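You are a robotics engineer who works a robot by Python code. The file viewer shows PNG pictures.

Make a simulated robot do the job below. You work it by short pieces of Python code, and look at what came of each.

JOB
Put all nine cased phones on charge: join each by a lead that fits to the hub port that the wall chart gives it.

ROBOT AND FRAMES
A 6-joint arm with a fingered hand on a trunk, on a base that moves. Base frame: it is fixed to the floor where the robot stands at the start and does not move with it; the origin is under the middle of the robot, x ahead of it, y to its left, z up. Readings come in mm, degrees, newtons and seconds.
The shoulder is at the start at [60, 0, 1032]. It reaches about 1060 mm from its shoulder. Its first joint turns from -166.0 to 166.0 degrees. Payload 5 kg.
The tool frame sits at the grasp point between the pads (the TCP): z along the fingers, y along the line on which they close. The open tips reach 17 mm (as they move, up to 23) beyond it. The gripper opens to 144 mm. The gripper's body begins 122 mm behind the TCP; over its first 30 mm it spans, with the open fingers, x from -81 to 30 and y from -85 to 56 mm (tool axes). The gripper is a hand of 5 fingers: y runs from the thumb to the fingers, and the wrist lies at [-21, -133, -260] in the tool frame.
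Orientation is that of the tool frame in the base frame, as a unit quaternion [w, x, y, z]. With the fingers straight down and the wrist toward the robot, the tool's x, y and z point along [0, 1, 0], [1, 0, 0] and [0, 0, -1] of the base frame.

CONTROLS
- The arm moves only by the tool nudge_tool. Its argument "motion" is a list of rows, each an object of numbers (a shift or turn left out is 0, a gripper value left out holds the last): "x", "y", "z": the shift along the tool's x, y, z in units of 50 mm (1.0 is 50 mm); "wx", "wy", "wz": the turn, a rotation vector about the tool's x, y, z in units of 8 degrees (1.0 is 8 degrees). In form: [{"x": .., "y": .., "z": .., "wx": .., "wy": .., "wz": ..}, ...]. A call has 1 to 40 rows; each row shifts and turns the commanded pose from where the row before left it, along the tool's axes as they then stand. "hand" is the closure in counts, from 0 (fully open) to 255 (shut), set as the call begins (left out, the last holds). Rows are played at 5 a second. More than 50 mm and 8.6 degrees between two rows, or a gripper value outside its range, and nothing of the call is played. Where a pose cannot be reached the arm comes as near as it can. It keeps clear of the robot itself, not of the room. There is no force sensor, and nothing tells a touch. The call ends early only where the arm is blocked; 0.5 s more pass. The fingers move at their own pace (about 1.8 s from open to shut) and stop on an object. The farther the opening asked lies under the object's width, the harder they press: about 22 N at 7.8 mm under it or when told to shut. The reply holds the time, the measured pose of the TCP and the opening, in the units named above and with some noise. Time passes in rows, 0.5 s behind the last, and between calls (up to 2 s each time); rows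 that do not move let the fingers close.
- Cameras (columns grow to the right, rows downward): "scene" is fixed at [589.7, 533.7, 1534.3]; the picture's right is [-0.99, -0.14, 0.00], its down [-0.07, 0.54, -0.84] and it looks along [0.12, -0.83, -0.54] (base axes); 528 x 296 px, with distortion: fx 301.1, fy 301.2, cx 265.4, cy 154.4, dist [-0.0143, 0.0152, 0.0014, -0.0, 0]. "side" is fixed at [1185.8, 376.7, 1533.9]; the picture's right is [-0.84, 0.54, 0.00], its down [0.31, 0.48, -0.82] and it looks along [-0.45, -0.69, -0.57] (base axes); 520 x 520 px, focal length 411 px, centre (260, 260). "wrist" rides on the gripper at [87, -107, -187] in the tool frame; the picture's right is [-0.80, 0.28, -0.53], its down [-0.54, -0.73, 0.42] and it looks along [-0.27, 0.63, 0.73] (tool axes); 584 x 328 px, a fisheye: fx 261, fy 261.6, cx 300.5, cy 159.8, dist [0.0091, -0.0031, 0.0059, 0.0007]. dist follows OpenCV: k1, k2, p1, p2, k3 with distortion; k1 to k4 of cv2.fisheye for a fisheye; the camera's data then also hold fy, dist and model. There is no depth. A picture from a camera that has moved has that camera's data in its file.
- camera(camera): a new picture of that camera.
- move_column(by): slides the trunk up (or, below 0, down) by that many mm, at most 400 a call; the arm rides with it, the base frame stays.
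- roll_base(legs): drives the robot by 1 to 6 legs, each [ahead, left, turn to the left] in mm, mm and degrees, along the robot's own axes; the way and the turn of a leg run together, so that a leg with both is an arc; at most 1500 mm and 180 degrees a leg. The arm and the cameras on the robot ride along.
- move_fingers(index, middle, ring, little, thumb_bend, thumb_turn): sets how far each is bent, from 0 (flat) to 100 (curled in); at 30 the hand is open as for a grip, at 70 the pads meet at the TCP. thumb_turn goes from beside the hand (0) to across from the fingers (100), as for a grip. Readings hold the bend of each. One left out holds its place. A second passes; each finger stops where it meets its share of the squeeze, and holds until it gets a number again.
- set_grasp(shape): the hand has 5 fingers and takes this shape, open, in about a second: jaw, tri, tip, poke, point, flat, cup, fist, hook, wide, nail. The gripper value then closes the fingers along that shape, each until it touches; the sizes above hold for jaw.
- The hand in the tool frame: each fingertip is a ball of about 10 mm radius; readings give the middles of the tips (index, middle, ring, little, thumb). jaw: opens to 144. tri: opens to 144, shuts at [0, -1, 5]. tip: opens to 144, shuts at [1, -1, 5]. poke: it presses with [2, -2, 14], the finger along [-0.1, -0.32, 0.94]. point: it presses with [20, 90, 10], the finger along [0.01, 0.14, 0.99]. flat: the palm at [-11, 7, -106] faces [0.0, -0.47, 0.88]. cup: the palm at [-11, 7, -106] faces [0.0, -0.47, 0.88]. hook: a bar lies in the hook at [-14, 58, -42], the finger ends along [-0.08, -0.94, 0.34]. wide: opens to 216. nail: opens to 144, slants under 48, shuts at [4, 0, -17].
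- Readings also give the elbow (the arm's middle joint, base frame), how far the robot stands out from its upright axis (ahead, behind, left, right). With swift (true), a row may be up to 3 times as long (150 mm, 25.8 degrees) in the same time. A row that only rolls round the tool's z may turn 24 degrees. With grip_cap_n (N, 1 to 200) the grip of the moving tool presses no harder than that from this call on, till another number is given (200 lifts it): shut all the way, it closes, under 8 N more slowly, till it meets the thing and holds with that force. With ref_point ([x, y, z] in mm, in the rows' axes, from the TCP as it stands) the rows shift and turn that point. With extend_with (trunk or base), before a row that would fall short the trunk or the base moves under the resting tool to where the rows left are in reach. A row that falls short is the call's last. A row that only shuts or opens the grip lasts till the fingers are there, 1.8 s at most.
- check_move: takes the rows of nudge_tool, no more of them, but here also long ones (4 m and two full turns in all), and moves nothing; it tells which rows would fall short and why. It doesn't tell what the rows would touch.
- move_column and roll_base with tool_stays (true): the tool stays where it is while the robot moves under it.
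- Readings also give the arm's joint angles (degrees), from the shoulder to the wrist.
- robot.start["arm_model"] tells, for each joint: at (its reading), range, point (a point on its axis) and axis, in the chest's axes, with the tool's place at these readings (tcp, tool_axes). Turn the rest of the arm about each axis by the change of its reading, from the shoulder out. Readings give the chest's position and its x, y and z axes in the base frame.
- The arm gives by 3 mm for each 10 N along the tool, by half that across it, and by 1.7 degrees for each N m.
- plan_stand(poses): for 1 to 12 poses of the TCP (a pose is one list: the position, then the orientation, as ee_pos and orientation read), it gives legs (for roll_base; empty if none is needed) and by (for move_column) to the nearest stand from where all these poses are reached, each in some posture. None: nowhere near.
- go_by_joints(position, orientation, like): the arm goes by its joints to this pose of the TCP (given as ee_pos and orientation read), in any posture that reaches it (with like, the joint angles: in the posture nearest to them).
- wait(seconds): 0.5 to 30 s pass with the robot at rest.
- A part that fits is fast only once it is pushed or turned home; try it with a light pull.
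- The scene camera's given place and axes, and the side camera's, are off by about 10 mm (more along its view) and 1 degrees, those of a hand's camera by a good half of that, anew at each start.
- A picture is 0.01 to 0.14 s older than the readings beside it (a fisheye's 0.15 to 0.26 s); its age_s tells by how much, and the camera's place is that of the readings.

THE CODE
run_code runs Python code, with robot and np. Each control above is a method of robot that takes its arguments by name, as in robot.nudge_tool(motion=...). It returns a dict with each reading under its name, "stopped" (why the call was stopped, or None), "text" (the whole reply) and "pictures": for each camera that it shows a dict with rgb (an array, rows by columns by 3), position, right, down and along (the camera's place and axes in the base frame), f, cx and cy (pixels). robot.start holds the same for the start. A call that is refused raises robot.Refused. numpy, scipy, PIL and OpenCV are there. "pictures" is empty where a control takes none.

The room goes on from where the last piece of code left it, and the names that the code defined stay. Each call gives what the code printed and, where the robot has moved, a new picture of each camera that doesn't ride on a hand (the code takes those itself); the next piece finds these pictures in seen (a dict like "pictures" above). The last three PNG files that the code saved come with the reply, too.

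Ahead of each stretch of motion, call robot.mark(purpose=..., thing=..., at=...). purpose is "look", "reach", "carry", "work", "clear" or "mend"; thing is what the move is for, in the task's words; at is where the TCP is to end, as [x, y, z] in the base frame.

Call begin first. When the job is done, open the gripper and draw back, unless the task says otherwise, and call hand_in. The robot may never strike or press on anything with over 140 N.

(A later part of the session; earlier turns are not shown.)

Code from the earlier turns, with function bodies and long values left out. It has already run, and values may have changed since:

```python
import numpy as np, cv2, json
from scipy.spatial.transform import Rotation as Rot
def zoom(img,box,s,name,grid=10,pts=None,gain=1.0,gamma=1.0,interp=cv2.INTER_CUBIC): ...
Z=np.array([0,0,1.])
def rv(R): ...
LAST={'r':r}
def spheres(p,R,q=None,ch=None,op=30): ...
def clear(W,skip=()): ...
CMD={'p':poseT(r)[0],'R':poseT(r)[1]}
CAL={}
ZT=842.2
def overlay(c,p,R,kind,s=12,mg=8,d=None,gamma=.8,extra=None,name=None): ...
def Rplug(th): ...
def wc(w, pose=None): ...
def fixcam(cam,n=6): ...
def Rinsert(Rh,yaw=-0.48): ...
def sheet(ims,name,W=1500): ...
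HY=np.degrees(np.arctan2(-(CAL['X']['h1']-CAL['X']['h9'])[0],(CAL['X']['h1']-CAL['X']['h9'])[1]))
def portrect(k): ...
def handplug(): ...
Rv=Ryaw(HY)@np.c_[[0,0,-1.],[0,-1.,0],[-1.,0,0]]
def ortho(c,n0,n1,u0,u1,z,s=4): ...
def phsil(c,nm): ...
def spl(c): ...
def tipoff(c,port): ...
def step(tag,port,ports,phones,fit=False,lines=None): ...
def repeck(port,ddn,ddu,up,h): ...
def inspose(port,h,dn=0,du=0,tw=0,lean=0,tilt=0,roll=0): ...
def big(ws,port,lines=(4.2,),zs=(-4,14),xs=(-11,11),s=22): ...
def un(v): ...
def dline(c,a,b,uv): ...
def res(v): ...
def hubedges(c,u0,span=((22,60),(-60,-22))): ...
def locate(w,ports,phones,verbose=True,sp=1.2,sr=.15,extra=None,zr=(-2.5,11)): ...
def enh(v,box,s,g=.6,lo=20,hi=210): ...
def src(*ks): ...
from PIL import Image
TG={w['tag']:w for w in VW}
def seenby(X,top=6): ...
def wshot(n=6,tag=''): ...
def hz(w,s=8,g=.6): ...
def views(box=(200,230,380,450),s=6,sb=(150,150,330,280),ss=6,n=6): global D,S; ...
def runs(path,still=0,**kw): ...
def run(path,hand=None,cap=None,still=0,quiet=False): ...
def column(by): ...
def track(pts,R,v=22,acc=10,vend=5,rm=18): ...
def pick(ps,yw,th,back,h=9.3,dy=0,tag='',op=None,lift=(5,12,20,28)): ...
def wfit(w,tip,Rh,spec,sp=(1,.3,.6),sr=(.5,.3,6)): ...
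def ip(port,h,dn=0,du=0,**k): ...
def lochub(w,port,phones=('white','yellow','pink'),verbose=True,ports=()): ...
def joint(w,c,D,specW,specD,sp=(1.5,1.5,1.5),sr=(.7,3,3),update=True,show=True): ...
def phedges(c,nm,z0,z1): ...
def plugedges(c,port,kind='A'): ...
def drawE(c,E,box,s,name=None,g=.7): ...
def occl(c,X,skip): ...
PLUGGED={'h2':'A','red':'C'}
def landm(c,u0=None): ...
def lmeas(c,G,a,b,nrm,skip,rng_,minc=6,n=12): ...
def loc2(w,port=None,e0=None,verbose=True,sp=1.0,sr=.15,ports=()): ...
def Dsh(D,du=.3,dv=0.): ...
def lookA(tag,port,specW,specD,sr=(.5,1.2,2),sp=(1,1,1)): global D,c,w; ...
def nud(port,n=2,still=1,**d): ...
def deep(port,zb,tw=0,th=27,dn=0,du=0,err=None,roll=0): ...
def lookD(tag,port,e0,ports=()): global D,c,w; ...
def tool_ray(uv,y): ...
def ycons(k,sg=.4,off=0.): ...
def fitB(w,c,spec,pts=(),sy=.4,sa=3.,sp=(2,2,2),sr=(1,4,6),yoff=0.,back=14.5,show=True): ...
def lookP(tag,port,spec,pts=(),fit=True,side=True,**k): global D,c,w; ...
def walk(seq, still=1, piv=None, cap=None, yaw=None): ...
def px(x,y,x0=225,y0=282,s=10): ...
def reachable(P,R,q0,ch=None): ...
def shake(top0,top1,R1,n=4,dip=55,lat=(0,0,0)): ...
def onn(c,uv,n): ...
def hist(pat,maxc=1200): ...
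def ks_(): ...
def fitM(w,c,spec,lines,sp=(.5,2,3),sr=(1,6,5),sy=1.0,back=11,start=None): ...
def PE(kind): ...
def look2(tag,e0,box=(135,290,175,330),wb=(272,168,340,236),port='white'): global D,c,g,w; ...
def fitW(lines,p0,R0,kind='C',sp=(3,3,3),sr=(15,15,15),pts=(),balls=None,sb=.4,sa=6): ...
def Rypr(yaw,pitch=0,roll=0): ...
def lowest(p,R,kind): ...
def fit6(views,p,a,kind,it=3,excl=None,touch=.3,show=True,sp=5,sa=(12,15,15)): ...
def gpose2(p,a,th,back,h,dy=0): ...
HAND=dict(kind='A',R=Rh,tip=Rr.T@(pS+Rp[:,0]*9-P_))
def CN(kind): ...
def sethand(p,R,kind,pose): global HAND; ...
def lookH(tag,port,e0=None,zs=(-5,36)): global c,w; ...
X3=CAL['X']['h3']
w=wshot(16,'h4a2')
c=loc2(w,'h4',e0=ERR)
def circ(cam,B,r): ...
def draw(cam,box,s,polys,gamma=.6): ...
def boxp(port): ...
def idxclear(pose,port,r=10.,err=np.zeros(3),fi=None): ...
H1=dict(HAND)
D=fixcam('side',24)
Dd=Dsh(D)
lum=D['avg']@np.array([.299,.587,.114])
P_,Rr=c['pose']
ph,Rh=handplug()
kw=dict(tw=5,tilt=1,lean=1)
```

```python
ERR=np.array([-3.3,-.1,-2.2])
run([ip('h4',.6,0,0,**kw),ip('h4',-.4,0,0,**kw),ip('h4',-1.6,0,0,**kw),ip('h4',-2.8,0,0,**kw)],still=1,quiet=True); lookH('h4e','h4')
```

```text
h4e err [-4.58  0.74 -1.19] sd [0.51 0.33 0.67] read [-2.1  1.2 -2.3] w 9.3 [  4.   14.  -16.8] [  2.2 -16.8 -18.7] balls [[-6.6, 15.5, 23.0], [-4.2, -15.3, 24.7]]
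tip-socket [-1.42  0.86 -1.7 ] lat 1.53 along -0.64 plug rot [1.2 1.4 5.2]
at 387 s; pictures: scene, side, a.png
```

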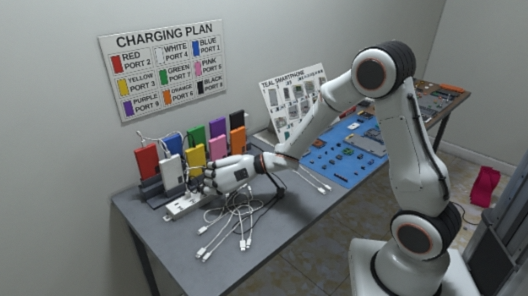

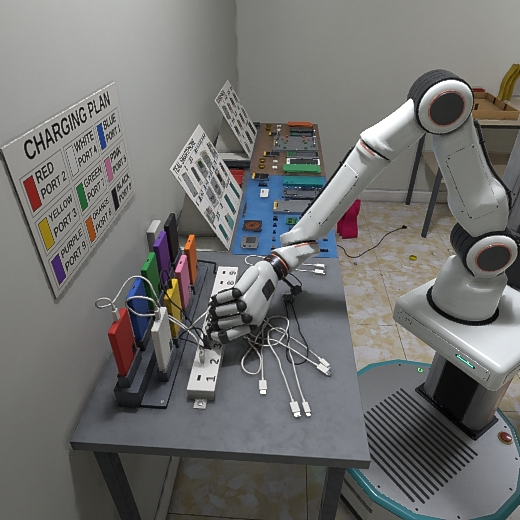

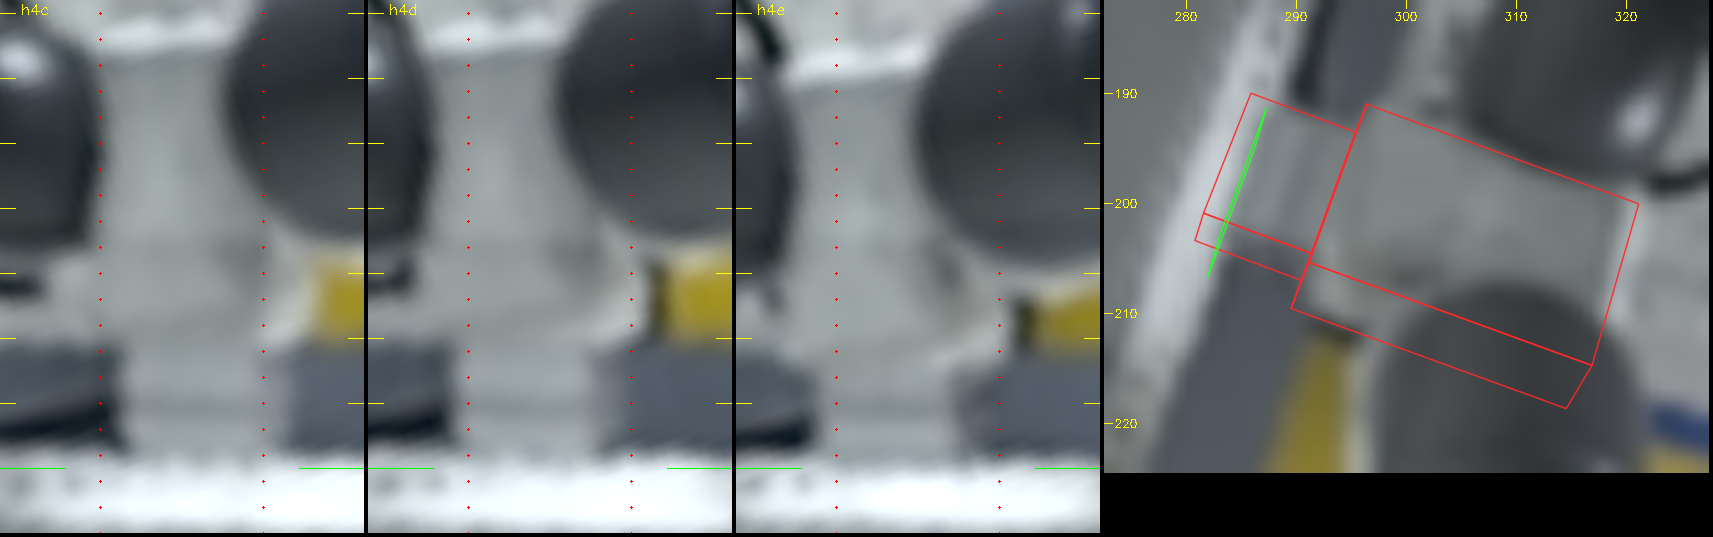

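```python
piv=CAL['X']['h4']+[0,0,0]-c['err']
walk([(-.7,2,0,0,-.5),(-1.4,5,0,-.4,-.9),(-2.0,8,0,-.8,-1),(-2.5,4,0,-.8,-1),(-3.0,1,0,-.8,-1),(-3.4,5,0,-.8,-1)],piv=piv,still=1)
lookH('h4f','h4',[-2.5,.5,1])
```

```text
h4f err [-2.51  0.93 -0.44] sd [0.48 0.38 0.65] read [-1.2  1.6 -0.7] w 9.4 [  4.   14.  -14.7] [  2.4 -16.4 -18.7] balls [[-4.7, 14.5, 19.4], [-1.8, -16.0, 21.9]]
tip-socket [-0.17 -0.08 -4.39] lat 0.05 along -0.18 plug rot [ 1.   1.3 10.1]
at 389 s; pictures: scene, side, a.png
```

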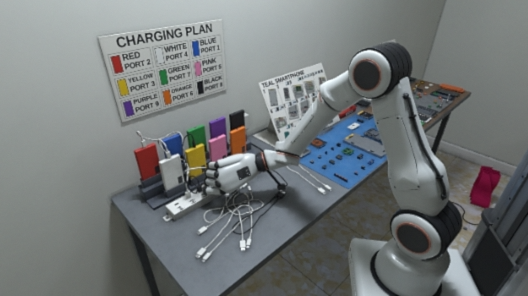

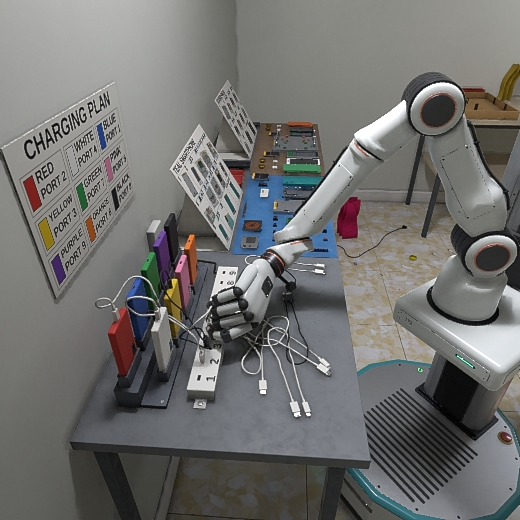

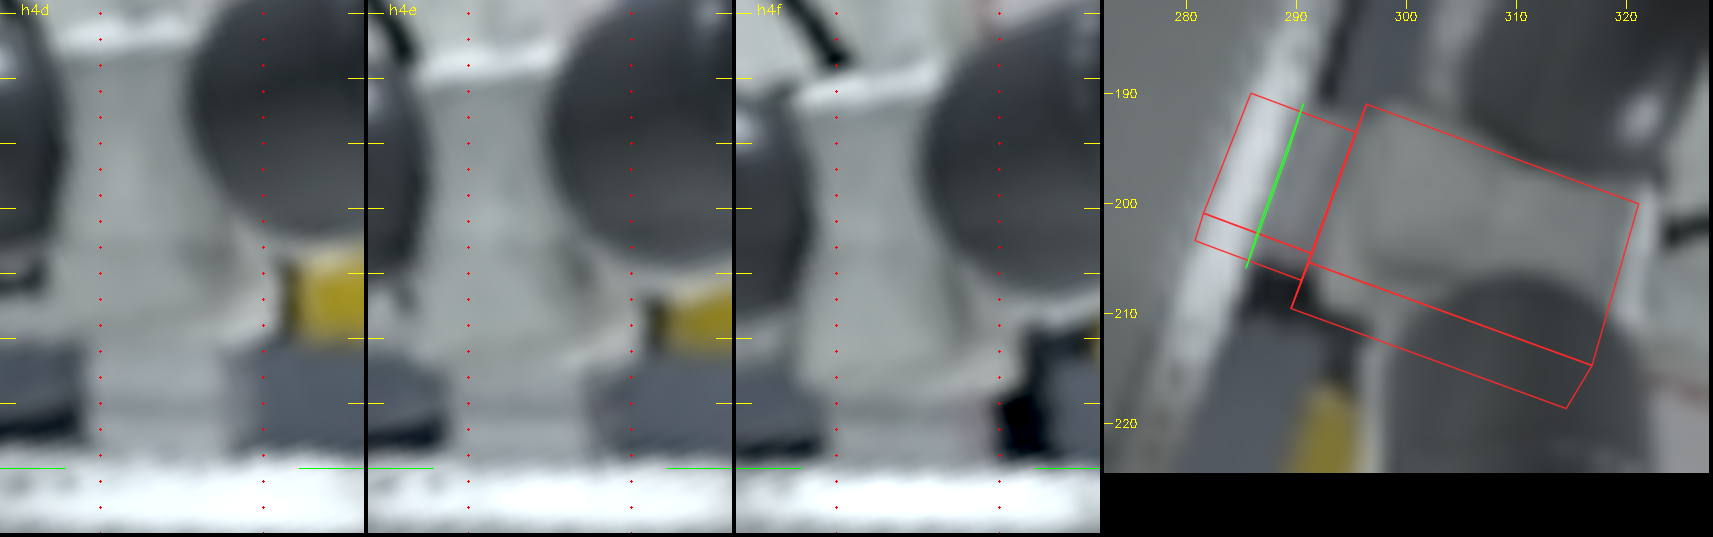

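```python
def walk2(seq,piv,still=1,cap=None):
    # seq: (dz, twist, roll, dn, du, pitch); pitch turns the hand about the line between the pads
    p0,R0=CMD['p'].copy(),CMD['R'].copy(); path=[]; ax=np.cross(R0[:,1],Z); ax/=np.linalg.norm(ax); B=p0+R0@np.array([3.5,0,-16.])
    for s in seq:
        s=list(s)+[0]*(6-len(s)); Q0=Rot.from_rotvec(np.radians(s[5])*R0[:,1]).as_matrix(); p1,R1=B+Q0@(p0-B),Q0@R0
        Q=Rot.from_rotvec(np.radians([0,0,s[1]])).as_matrix()@Rot.from_rotvec(np.radians(s[2])*ax).as_matrix()
        path.append((piv+[s[3],s[4],s[0]]+Q@(p1-piv),Q@R1))
    run(path,still=still,quiet=True,cap=cap); return path
piv=CAL['X']['h4']-c['err']
pth=walk2([(-.8,4,0,0,0,1),(-1.6,7,.3,0,0,2),(-2.4,3,.5,0,0,3),(-3.2,-1,.7,0,0,3),(-4,3,1,0,0,3),(-4.8,7,1,0,0,3),(-5.5,3,1,0,0,3),(-6.2,0,1,0,0,3),(-6.8,3,1,0,0,3)],piv)
lookH('h4g','h4',[-2.3,.8,1.5]); print(c['position'])
```

```text
h4g err [-1.86 -0.43  3.79] sd [0.5  0.33 0.15] read [ 0.  -0.2  2.2] w 9.7 [  3.4  15.6 -15.1] [  0.8 -17.  -19.3] balls [[-5.2, 14.0, 18.0], [0.2, -18.4, 20.8]]
tip-socket [-0.86 -1.55 -7.04] lat -0.51 along -1.7 plug rot [ 1.9  4.6 13. ]
[700.12 178.43 882.17]
at 391 s; pictures: scene, side, a.png
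```

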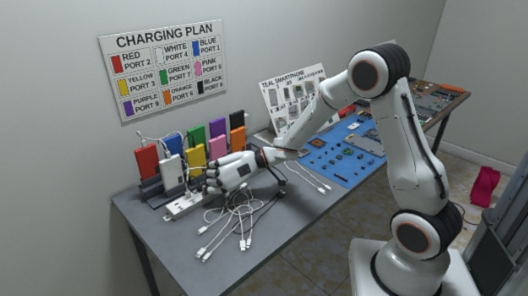

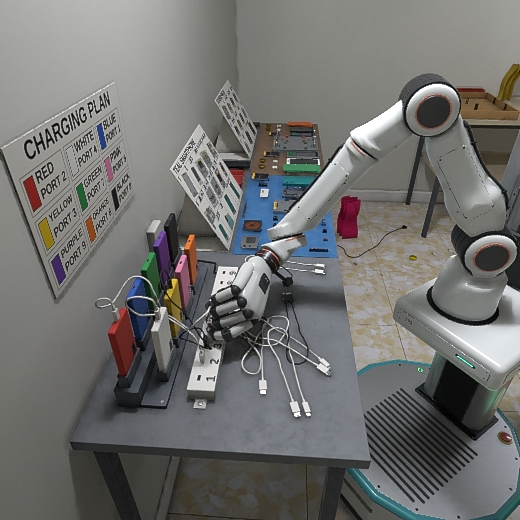

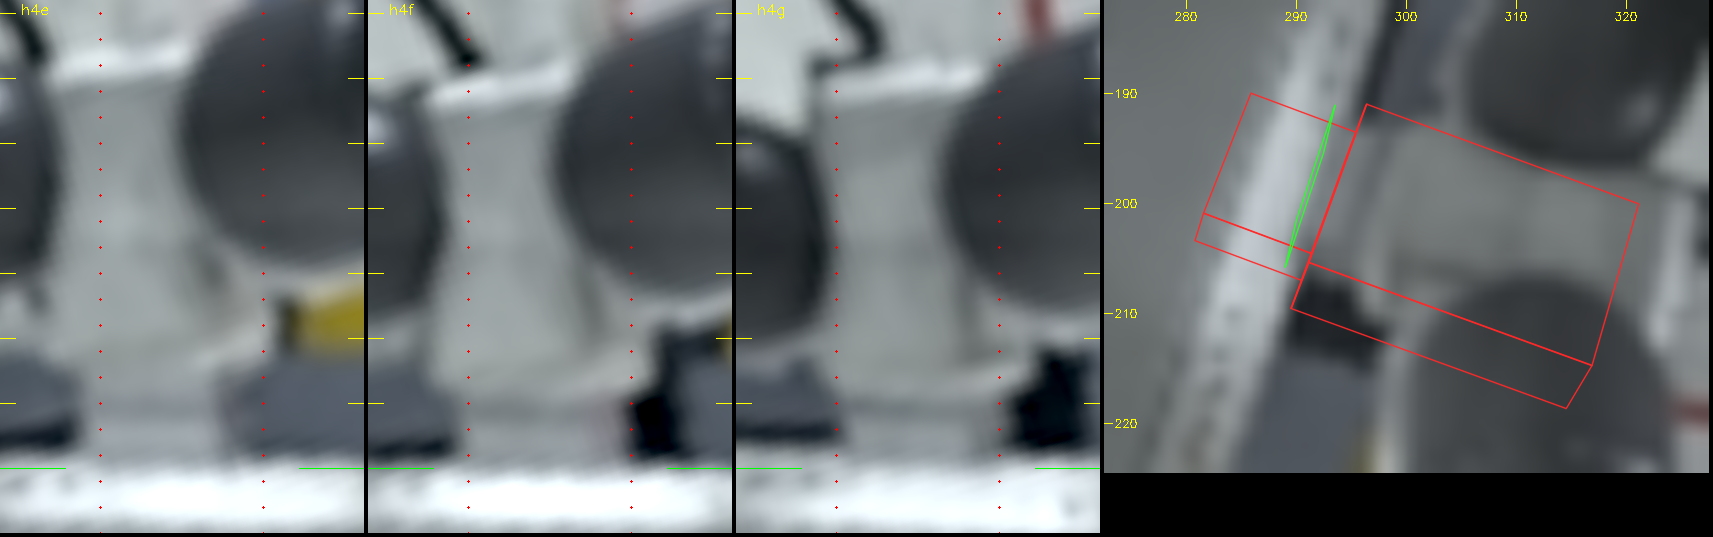

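```python
print(idxclear(c['pose'],'h3',fi=LAST['r']['fingertips'][0]))
fi=[3.7,14,-15.2]
for dn in(-3,-5,-7):
    for tw in(0,3,6,9):
        print(dn,tw,[idxclear(deep('h4',zb,tw=tw,th=26,dn=dn,du=1,err=np.zeros(3)),'h3',fi=fi,r=9.5)[0] for zb in(24,21,18)],idxclear(deep('h4',21,tw=tw,th=26,dn=dn,du=1,err=np.zeros(3)),'h3',fi=[3.3,21,-15.5],r=9.5))
for t in ['h3a','h3b','h3d','h3e','h3f','h3push','h3push2']:
    ww=TG[t]; PL=dict(PLUGGED); PLUGGED.clear(); PLUGGED.update({'h2':'A','red':'C'}); cc=loc2(ww,'h3',verbose=False); PLUGGED.update(PL)
    f=np.array(ww['r']['fingertips']); print(t,cc['err'].round(1),(f[[0,4]]@cc['pose'][1].T+cc['pose'][0]-X3).round(1).tolist(),np.degrees(rv(cc['pose'][1]@Rinsert(Rplug(25),HY).T)).round(1),idxclear(cc['pose'],'h2',fi=f[0],r=9.5))
```

```text
(np.float64(3.1), np.float64(8.0))
-3 0 [np.float64(-3.5), np.float64(-5.3), np.float64(-5.6)] (np.float64(-7.0), np.float64(-3.8))
-3 3 [np.float64(-2.3), np.float64(-3.5), np.float64(-3.7)] (np.float64(-5.3), np.float64(-1.7))
-3 6 [np.float64(-1.0), np.float64(-1.9), np.float64(-1.9)] (np.float64(-3.7), np.float64(0.4))
-3 9 [np.float64(0.5), np.float64(-0.2), np.float64(-0.3)] (np.float64(-2.0), np.float64(2.4))
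-5 0 [np.float64(-2.2), np.float64(-3.4), np.float64(-3.6)] (np.float64(-5.2), np.float64(-1.9))
-5 3 [np.float64(-0.9), np.float64(-1.8), np.float64(-1.8)] (np.float64(-3.6), np.float64(0.2))
-5 6 [np.float64(0.6), np.float64(-0.1), np.float64(-0.2)] (np.float64(-1.9), np.float64(2.2))
-5 9 [np.float64(2.2), np.float64(1.6), np.float64(1.5)] (np.float64(-0.1), np.float64(4.2))
-7 0 [np.float64(-0.7), np.float64(-1.6), np.float64(-1.7)] (np.float64(-3.4), np.float64(0.0))
-7 3 [np.float64(0.8), np.float64(0.0), np.float64(-0.0)] (np.float64(-1.7), np.float64(2.1))
-7 6 [np.float64(2.4), np.float64(1.7), np.float64(1.7)] (np.float64(0.0), np.float64(4.1))
-7 9 [np.float64(3.9), np.float64(3.4), np.float64(3.4)] (np.float64(1.6), np.float64(6.0))
h3a [ 0.   2.  -1.8] [[-8.5, 16.0, 24.9], [-8.0, -13.5, 26.2]] [2.4 0.5 0.3] (np.float64(2.7), np.float64(4.3))
h3b [-0.6  1.4 -0.9] [[-8.9, 14.5, 21.9], [-8.7, -15.4, 23.4]] [1.9 1.  0.3] (np.float64(2.3), np.float64(5.1))
h3d [1.2 1.  2.4] [[-6.5, 15.2, 19.2], [-6.4, -14.5, 22.3]] [4.9 1.  0.3] (np.float64(-0.4), np.float64(2.8))
h3e [-2.2  1.7  1.5] [[-8.5, 15.5, 15.8], [-10.1, -13.6, 17.4]] [7.9 0.9 0.5] (np.float64(1.7), np.float64(5.2))
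h3f [-1.   1.4  1.8] [[-10.1, 14.8, 13.5], [-9.9, -14.5, 14.6]] [8.1 0.8 0.3] (np.float64(3.1), np.float64(6.5))
h3push [0.2 2.2 4.2] [[-0.4, 15.2, 14.7], [3.9, -14.5, 17.5]] [ 3.   1.8 11. ] (np.float64(-2.6), np.float64(1.9))
h3push2 [-0.2  1.2  4.7] [[-0.7, 14.3, 15.8], [3.4, -15.1, 17.3]] [ 3.6  1.7 11.1] (np.float64(-1.9), np.float64(2.6))
at 391 s; pictures: none, as the robot has not moved
```

```python
piv=CAL['X']['h4']-c['err']
pth=walk2([(1.5,-3,0,-.2,.4),(2.2,-7,0,-.5,.9),(2.2,-10.5,0,-.8,1),(1.8,-7,0,-.8,1),(1.3,-4,0,-.8,1),(.8,-8,0,-.8,1),(.3,-11,0,-.8,1),(0,-8,0,-.8,1)],piv)
lookH('h4h','h4',[-2.3,.3,1.5])
```

```text
h4h err [-3.58 -0.39  3.05] sd [0.62 0.35 0.69] read [-2.   0.5  1.5] w 9.6 [  3.4  15.6 -15.1] [  0.8 -17.  -19.3] balls [[-5.7, 15.7, 17.1], [-4.9, -17.1, 20.2]]
tip-socket [-3.58 -0.48 -7.77] lat 1.7 along -3.19 plug rot [1.9 4.4 4.9]
at 393 s; pictures: scene, side, a.png
```

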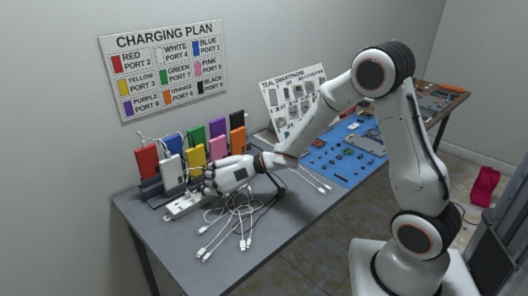

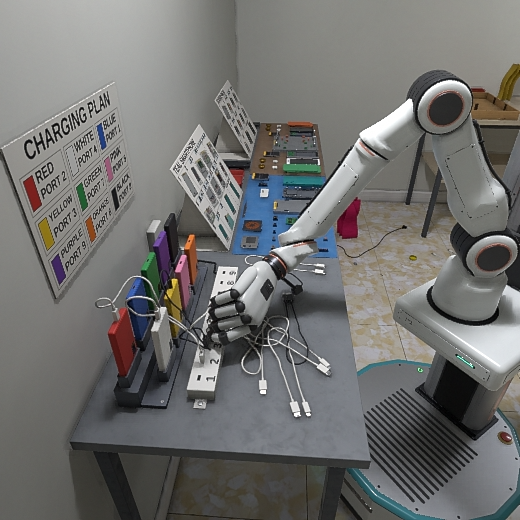

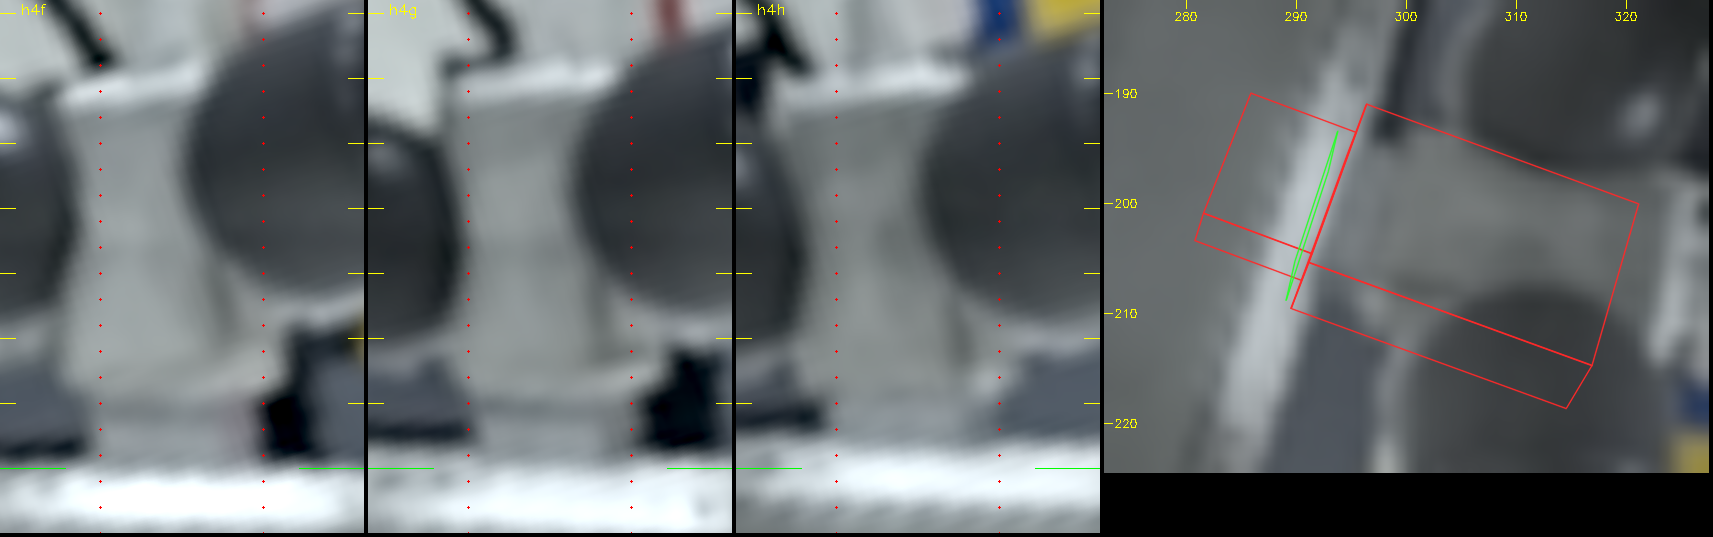

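```python
e=np.array([-2.3,.3,-2.0]); p0,R0=CMD['p'].copy(),CMD['R'].copy()
g=deep('h4',23.,tw=5,th=26,dn=-6.3,du=-.5,err=e); print(g[0]-p0)
run([(p0+[-.5,0,3.5],R0)],still=0,quiet=True); run([(p0+[-1,0,4.5],R0),(p0+[-1.2,-.3,5.5],R0),g],hand=215,still=1,quiet=True)
lookH('h4i','h4',e); D=fixcam('side',24); Dd=Dsh(D); X4=CAL['X']['h4']
sheet([overlay(Dd,X4+[0,0,5.2],Rv,'A',s=24,mg=7,extra=[portrect('h4')],gamma=.6),overlay(c,X4+[0,0,5.2],Rv,'A',s=12,mg=7,gamma=.7)],'b.png',1900)
```

```text
[-1.64 -1.71 10.87]
h4i err [-3.2   1.21 -2.65] sd [0.47 0.29 0.15] read [-0.9  1.4 -4.5] w 23.4 [  3.3  22.  -15.6] [  3.2 -23.2 -18.1] balls [[-7.7, 22.4, 22.1], [-6.0, -22.9, 23.2]]
tip-socket [-4.84 -1.   -2.56] lat 1.91 along -4.56 plug rot [0.  4.3 3.7]
at 395 s; pictures: scene, side, a.png, b.png
```

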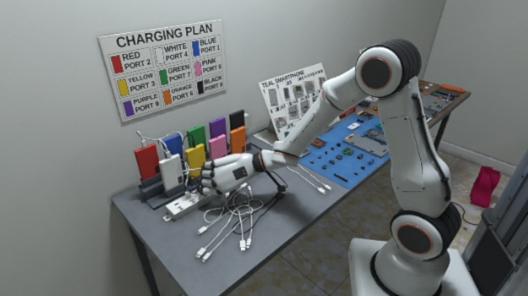

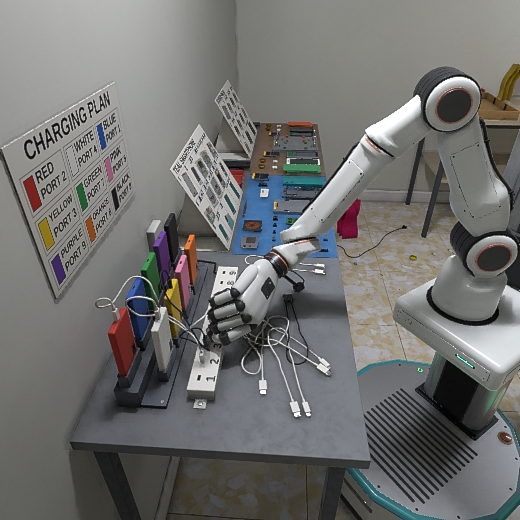

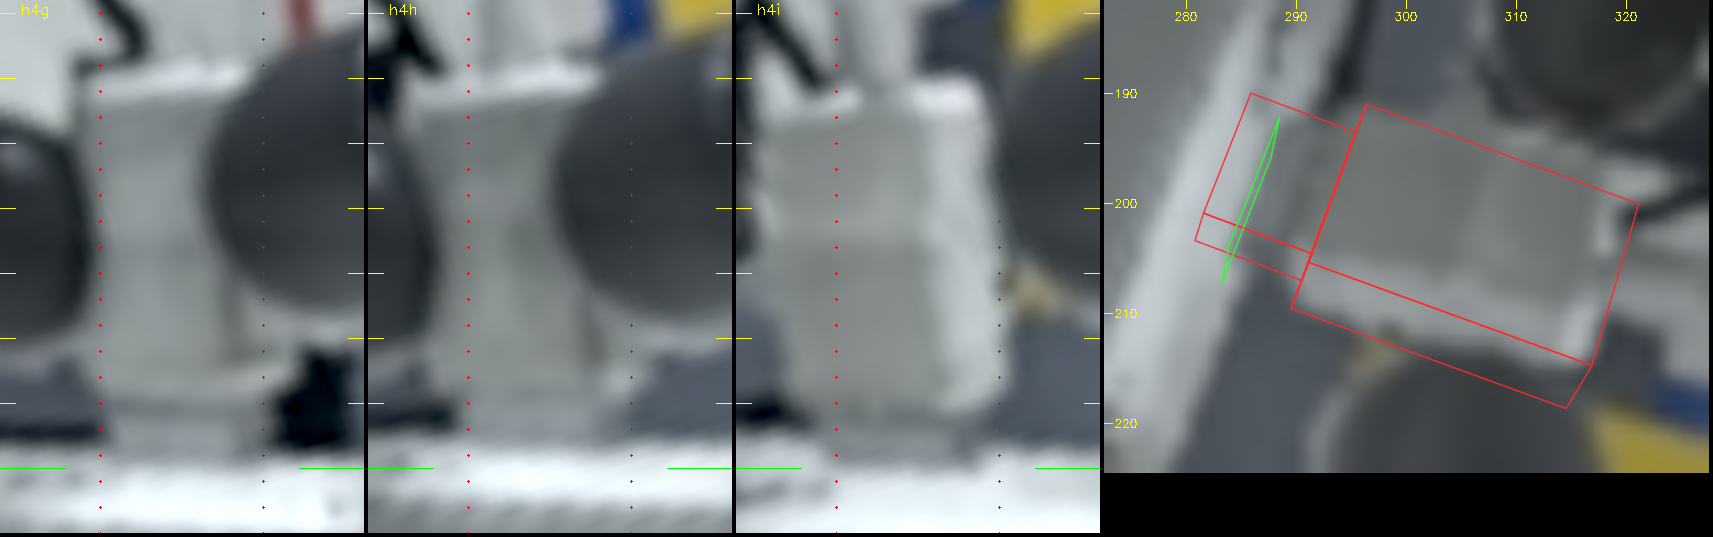

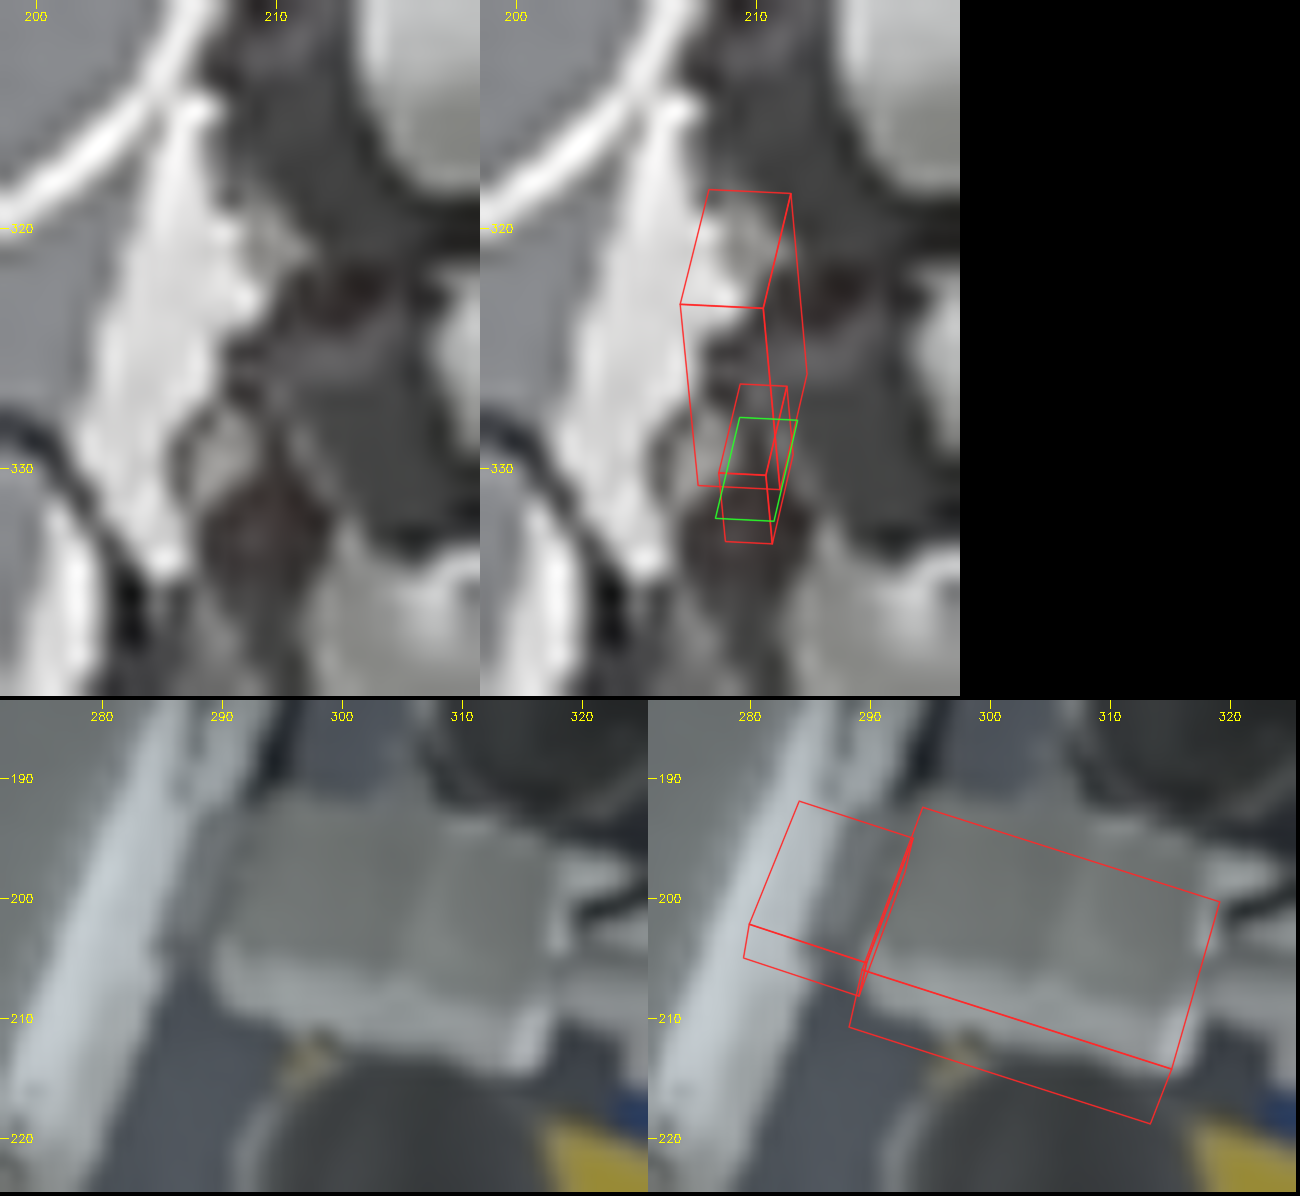

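```python
g=deep('h4',23.,tw=5.5,th=26,dn=-5.5,du=.8,err=e)
run([CMD_ for CMD_ in [(CMD['p'],CMD['R']),g]],hand=255,cap=200,still=2,quiet=True)
piv=X4-np.array([-2.5,.5,-2])
walk2([(-1.2,0,.5),(-2.4,2,1),(-3.4,4,1.5),(-4.2,0,2),(-5,-4,2.3),(-5.6,-1,2.5),(-6.2,3,2.6),(-6.7,0,2.8)],piv)
lookH('h4j','h4',[-2.3,.5,1.5])
```

```text
h4j err [-2.79  2.38  2.37] sd [0.52 0.3  0.18] read [-1.5  0.8 -0.3] w 10.2 [  4.6  13.5 -15.9] [  2.1 -17.7 -17.8] balls [[-6.6, 15.2, 20.1], [-4.2, -16.0, 21.6]]
tip-socket [-3.66  1.56 -4.21] lat 3.37 along -2.11 plug rot [2.8 4.6 4.4]
at 399 s; pictures: scene, side, a.png
```

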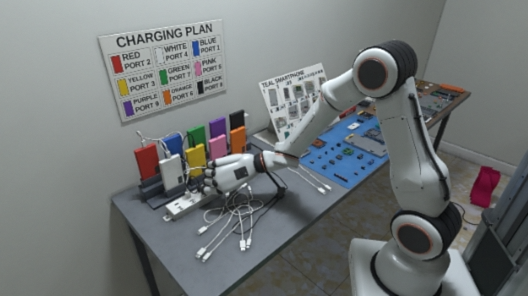

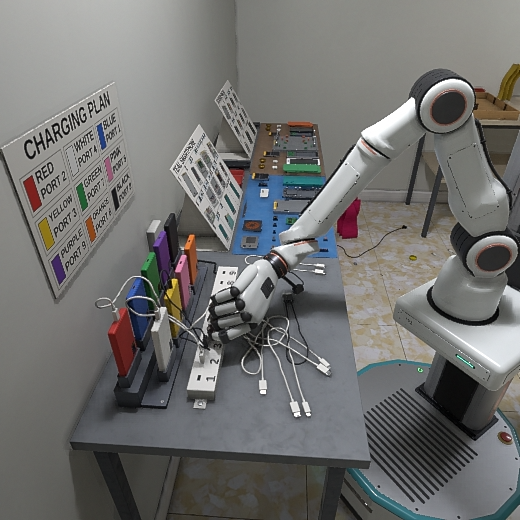

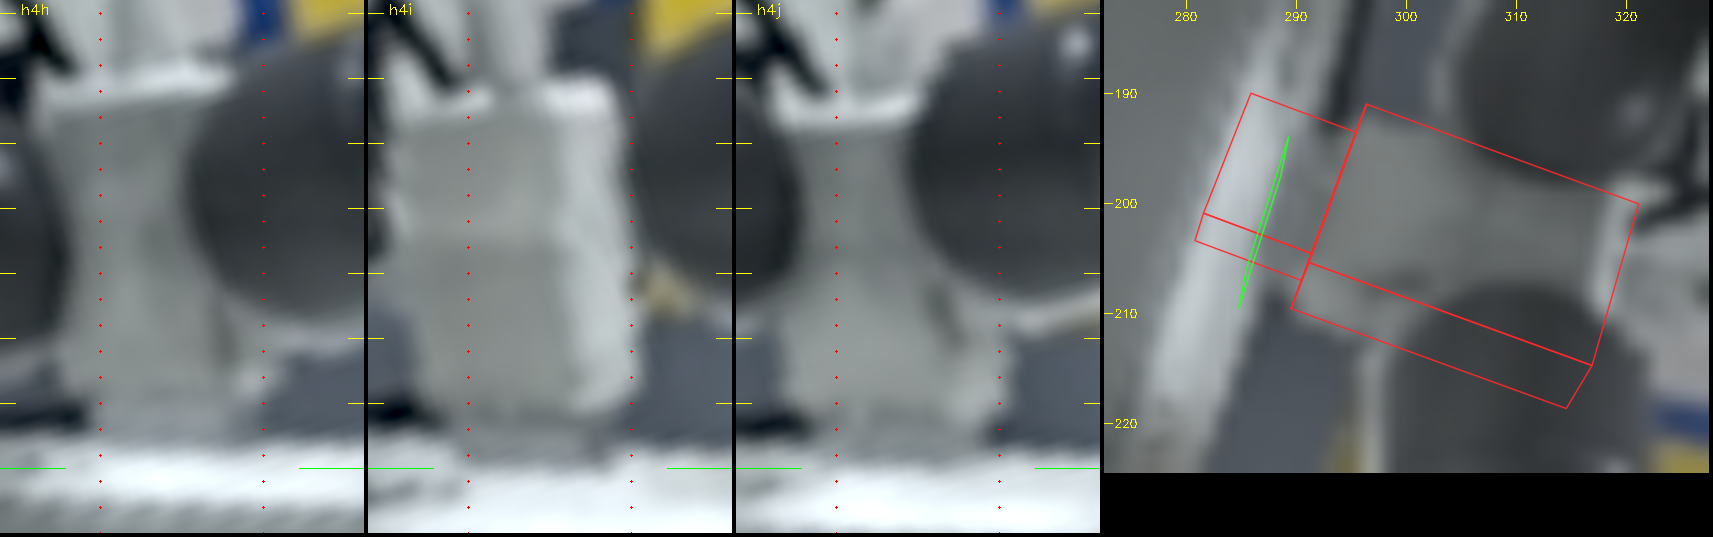

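```python
piv=X4-np.array([-2.5,1.5,2])
walk2([(-.5,4,0,0,-.4),(-1.1,7,.3,0,-.7),(-1.7,2,.5,0,-.7),(-2.3,-3.5,.7,0,-.7),(-2.9,1,1,0,-.7),(-3.5,6,1,0,-.7),(-4.1,2,1,0,-.7),(-4.7,-3,1,0,-.7),(-5.2,2,1,0,-.7)],piv)
lookH('h4k','h4',[-2.3,1.2,3])
```

```text
h4k err [-2.52  1.59  2.79] sd [0.55 0.33 0.69] read [-2.5  1.1  1.3] w 9.5 [  4.6  13.5 -15.9] [  1.5 -17.  -18.1] balls [[-6.7, 13.2, 15.6], [-3.5, -17.3, 17.2]]
tip-socket [-3.39  0.12 -9.  ] lat 2.14 along -2.64 plug rot [3.8 4.6 6.3]
at 401 s; pictures: scene, side, a.png
```

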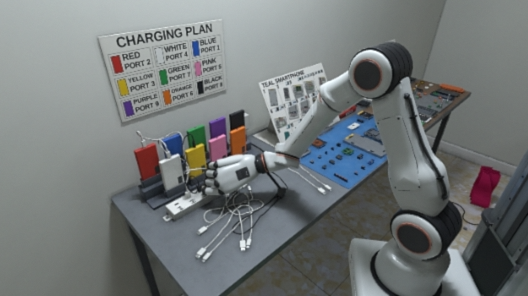

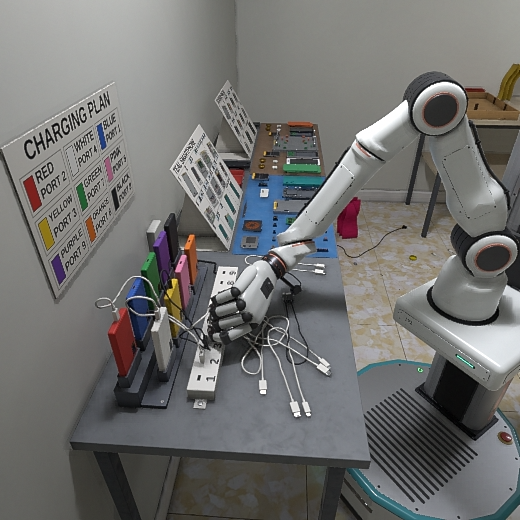

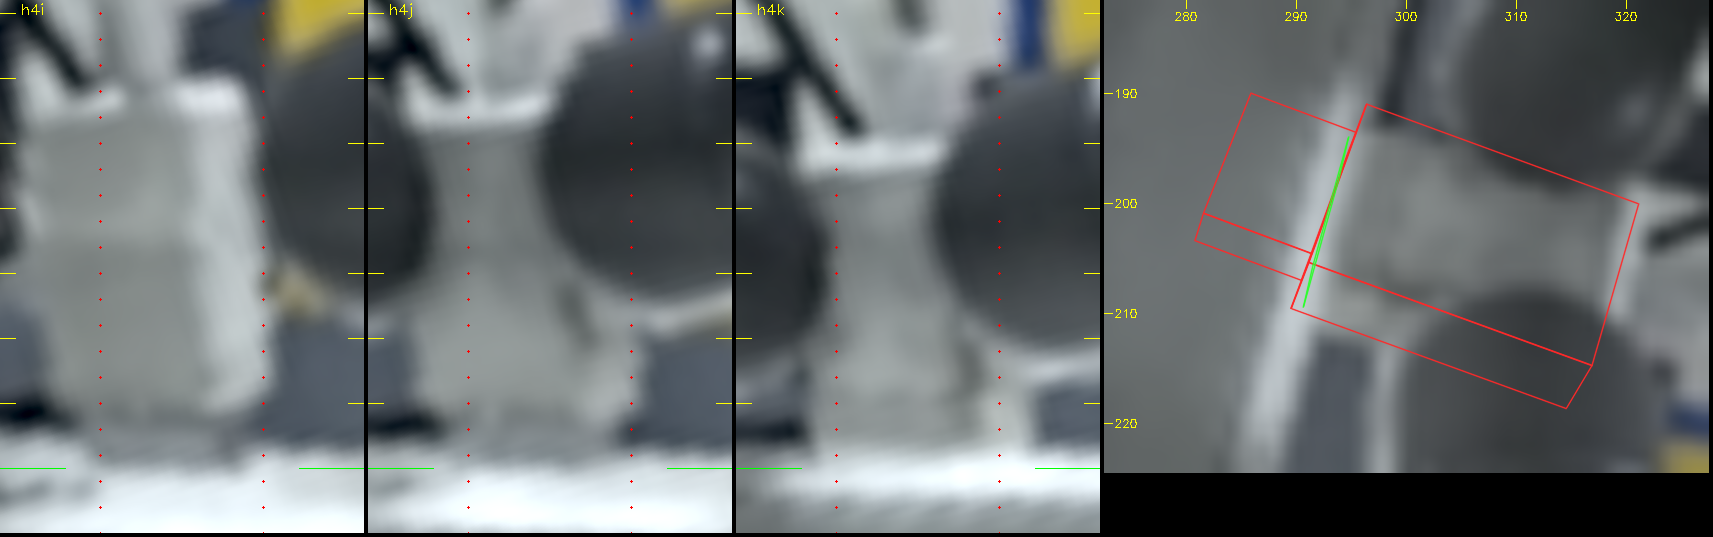

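```python
walk2([(-.6,4,0),(-1.2,0,.2),(-1.7,-4,.3),(-2.0,0,.3)],piv)
lookH('h4l','h4',[-2.3,1.2,3.5])
def gap(w,kind='A',ys=(197,209)):
    a=w['avg'].mean(2); return zoom(np.clip((w['avg']-40)*1.6,0,255),(282,186,330,216),18,None,gamma=1.,grid=5)
sheet([gap(TG['h4k']),gap(TG['h4l'])],'b.png',1900)
```

```text
h4l err [-3.28  0.78  5.42] sd [0.58 0.35 0.69] read [-2.7  1.1  2.5] w 9.4 [  4.6  13.5 -15.9] [  0.4 -15.8 -18.3] balls [[-7.5, 12.3, 16.3], [-4.0, -17.1, 18.9]]
tip-socket [-4.17 -0.65 -8.36] lat 2.0 along -3.71 plug rot [4.1 4.6 6.3]
at 402 s; pictures: scene, side, a.png, b.png
```

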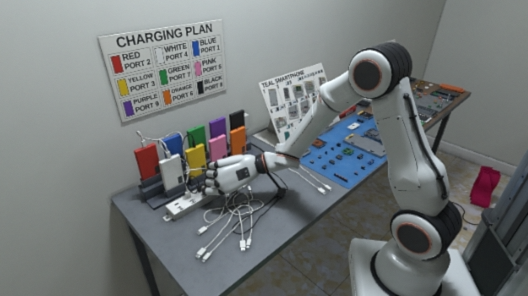

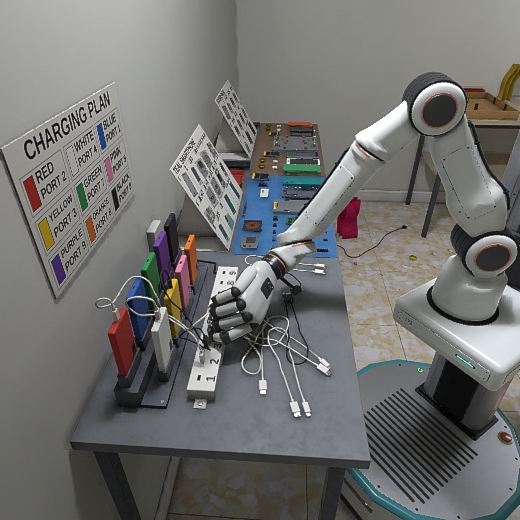

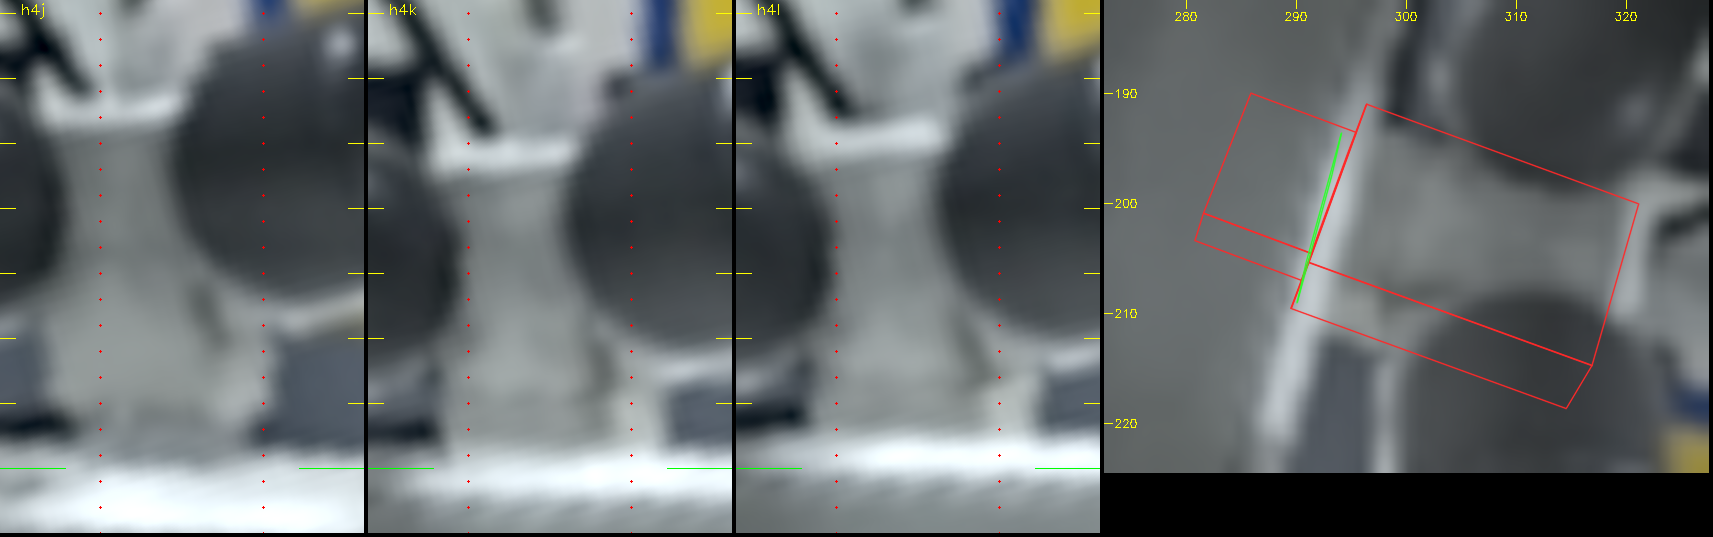

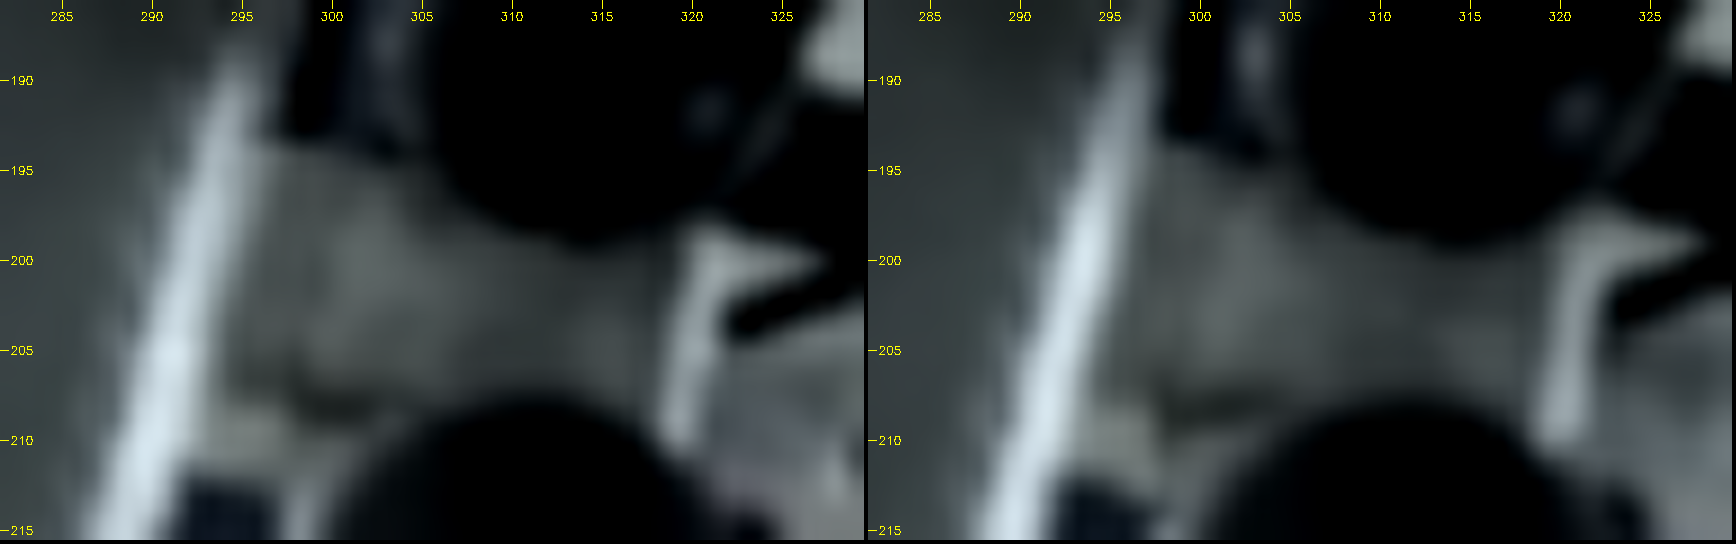

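```python
walk2([(2.8,0,-1),(5.6,0,-2.3),(8,0,-3.4),(9.2,0,-3.8)],piv)
lookH('h4pull','h4',[-2.3,.8,-3]); sheet([gap(TG['h4l']),gap(TG['h4pull'])],'b.png',1900)
cc=wc(TG['A7hover']); im,nn,uu=ortho(cc,590,830,280,540,ZT+3,s=4)
D=fixcam('side',20); S=fixcam('scene',20)
Image.fromarray(np.clip(255*(im/200.)**.6,0,255).astype(np.uint8)).save('c.png')
```

```text
h4pull err [-2.4   1.7  -4.13] sd [0.71 0.31 0.15] read [-1.7  2.4 -5.1] w 8.6 [  4.6  13.5 -15.9] [  2.9 -16.8 -17.8] balls [[-6.7, 14.0, 15.1], [-3.8, -16.2, 17.1]]
tip-socket [-3.26 -0.54 -8.67] lat 1.54 along -2.92 plug rot [0.3 4.6 6.3]
at 403 s; pictures: scene, side, a.png, b.png, c.png
```

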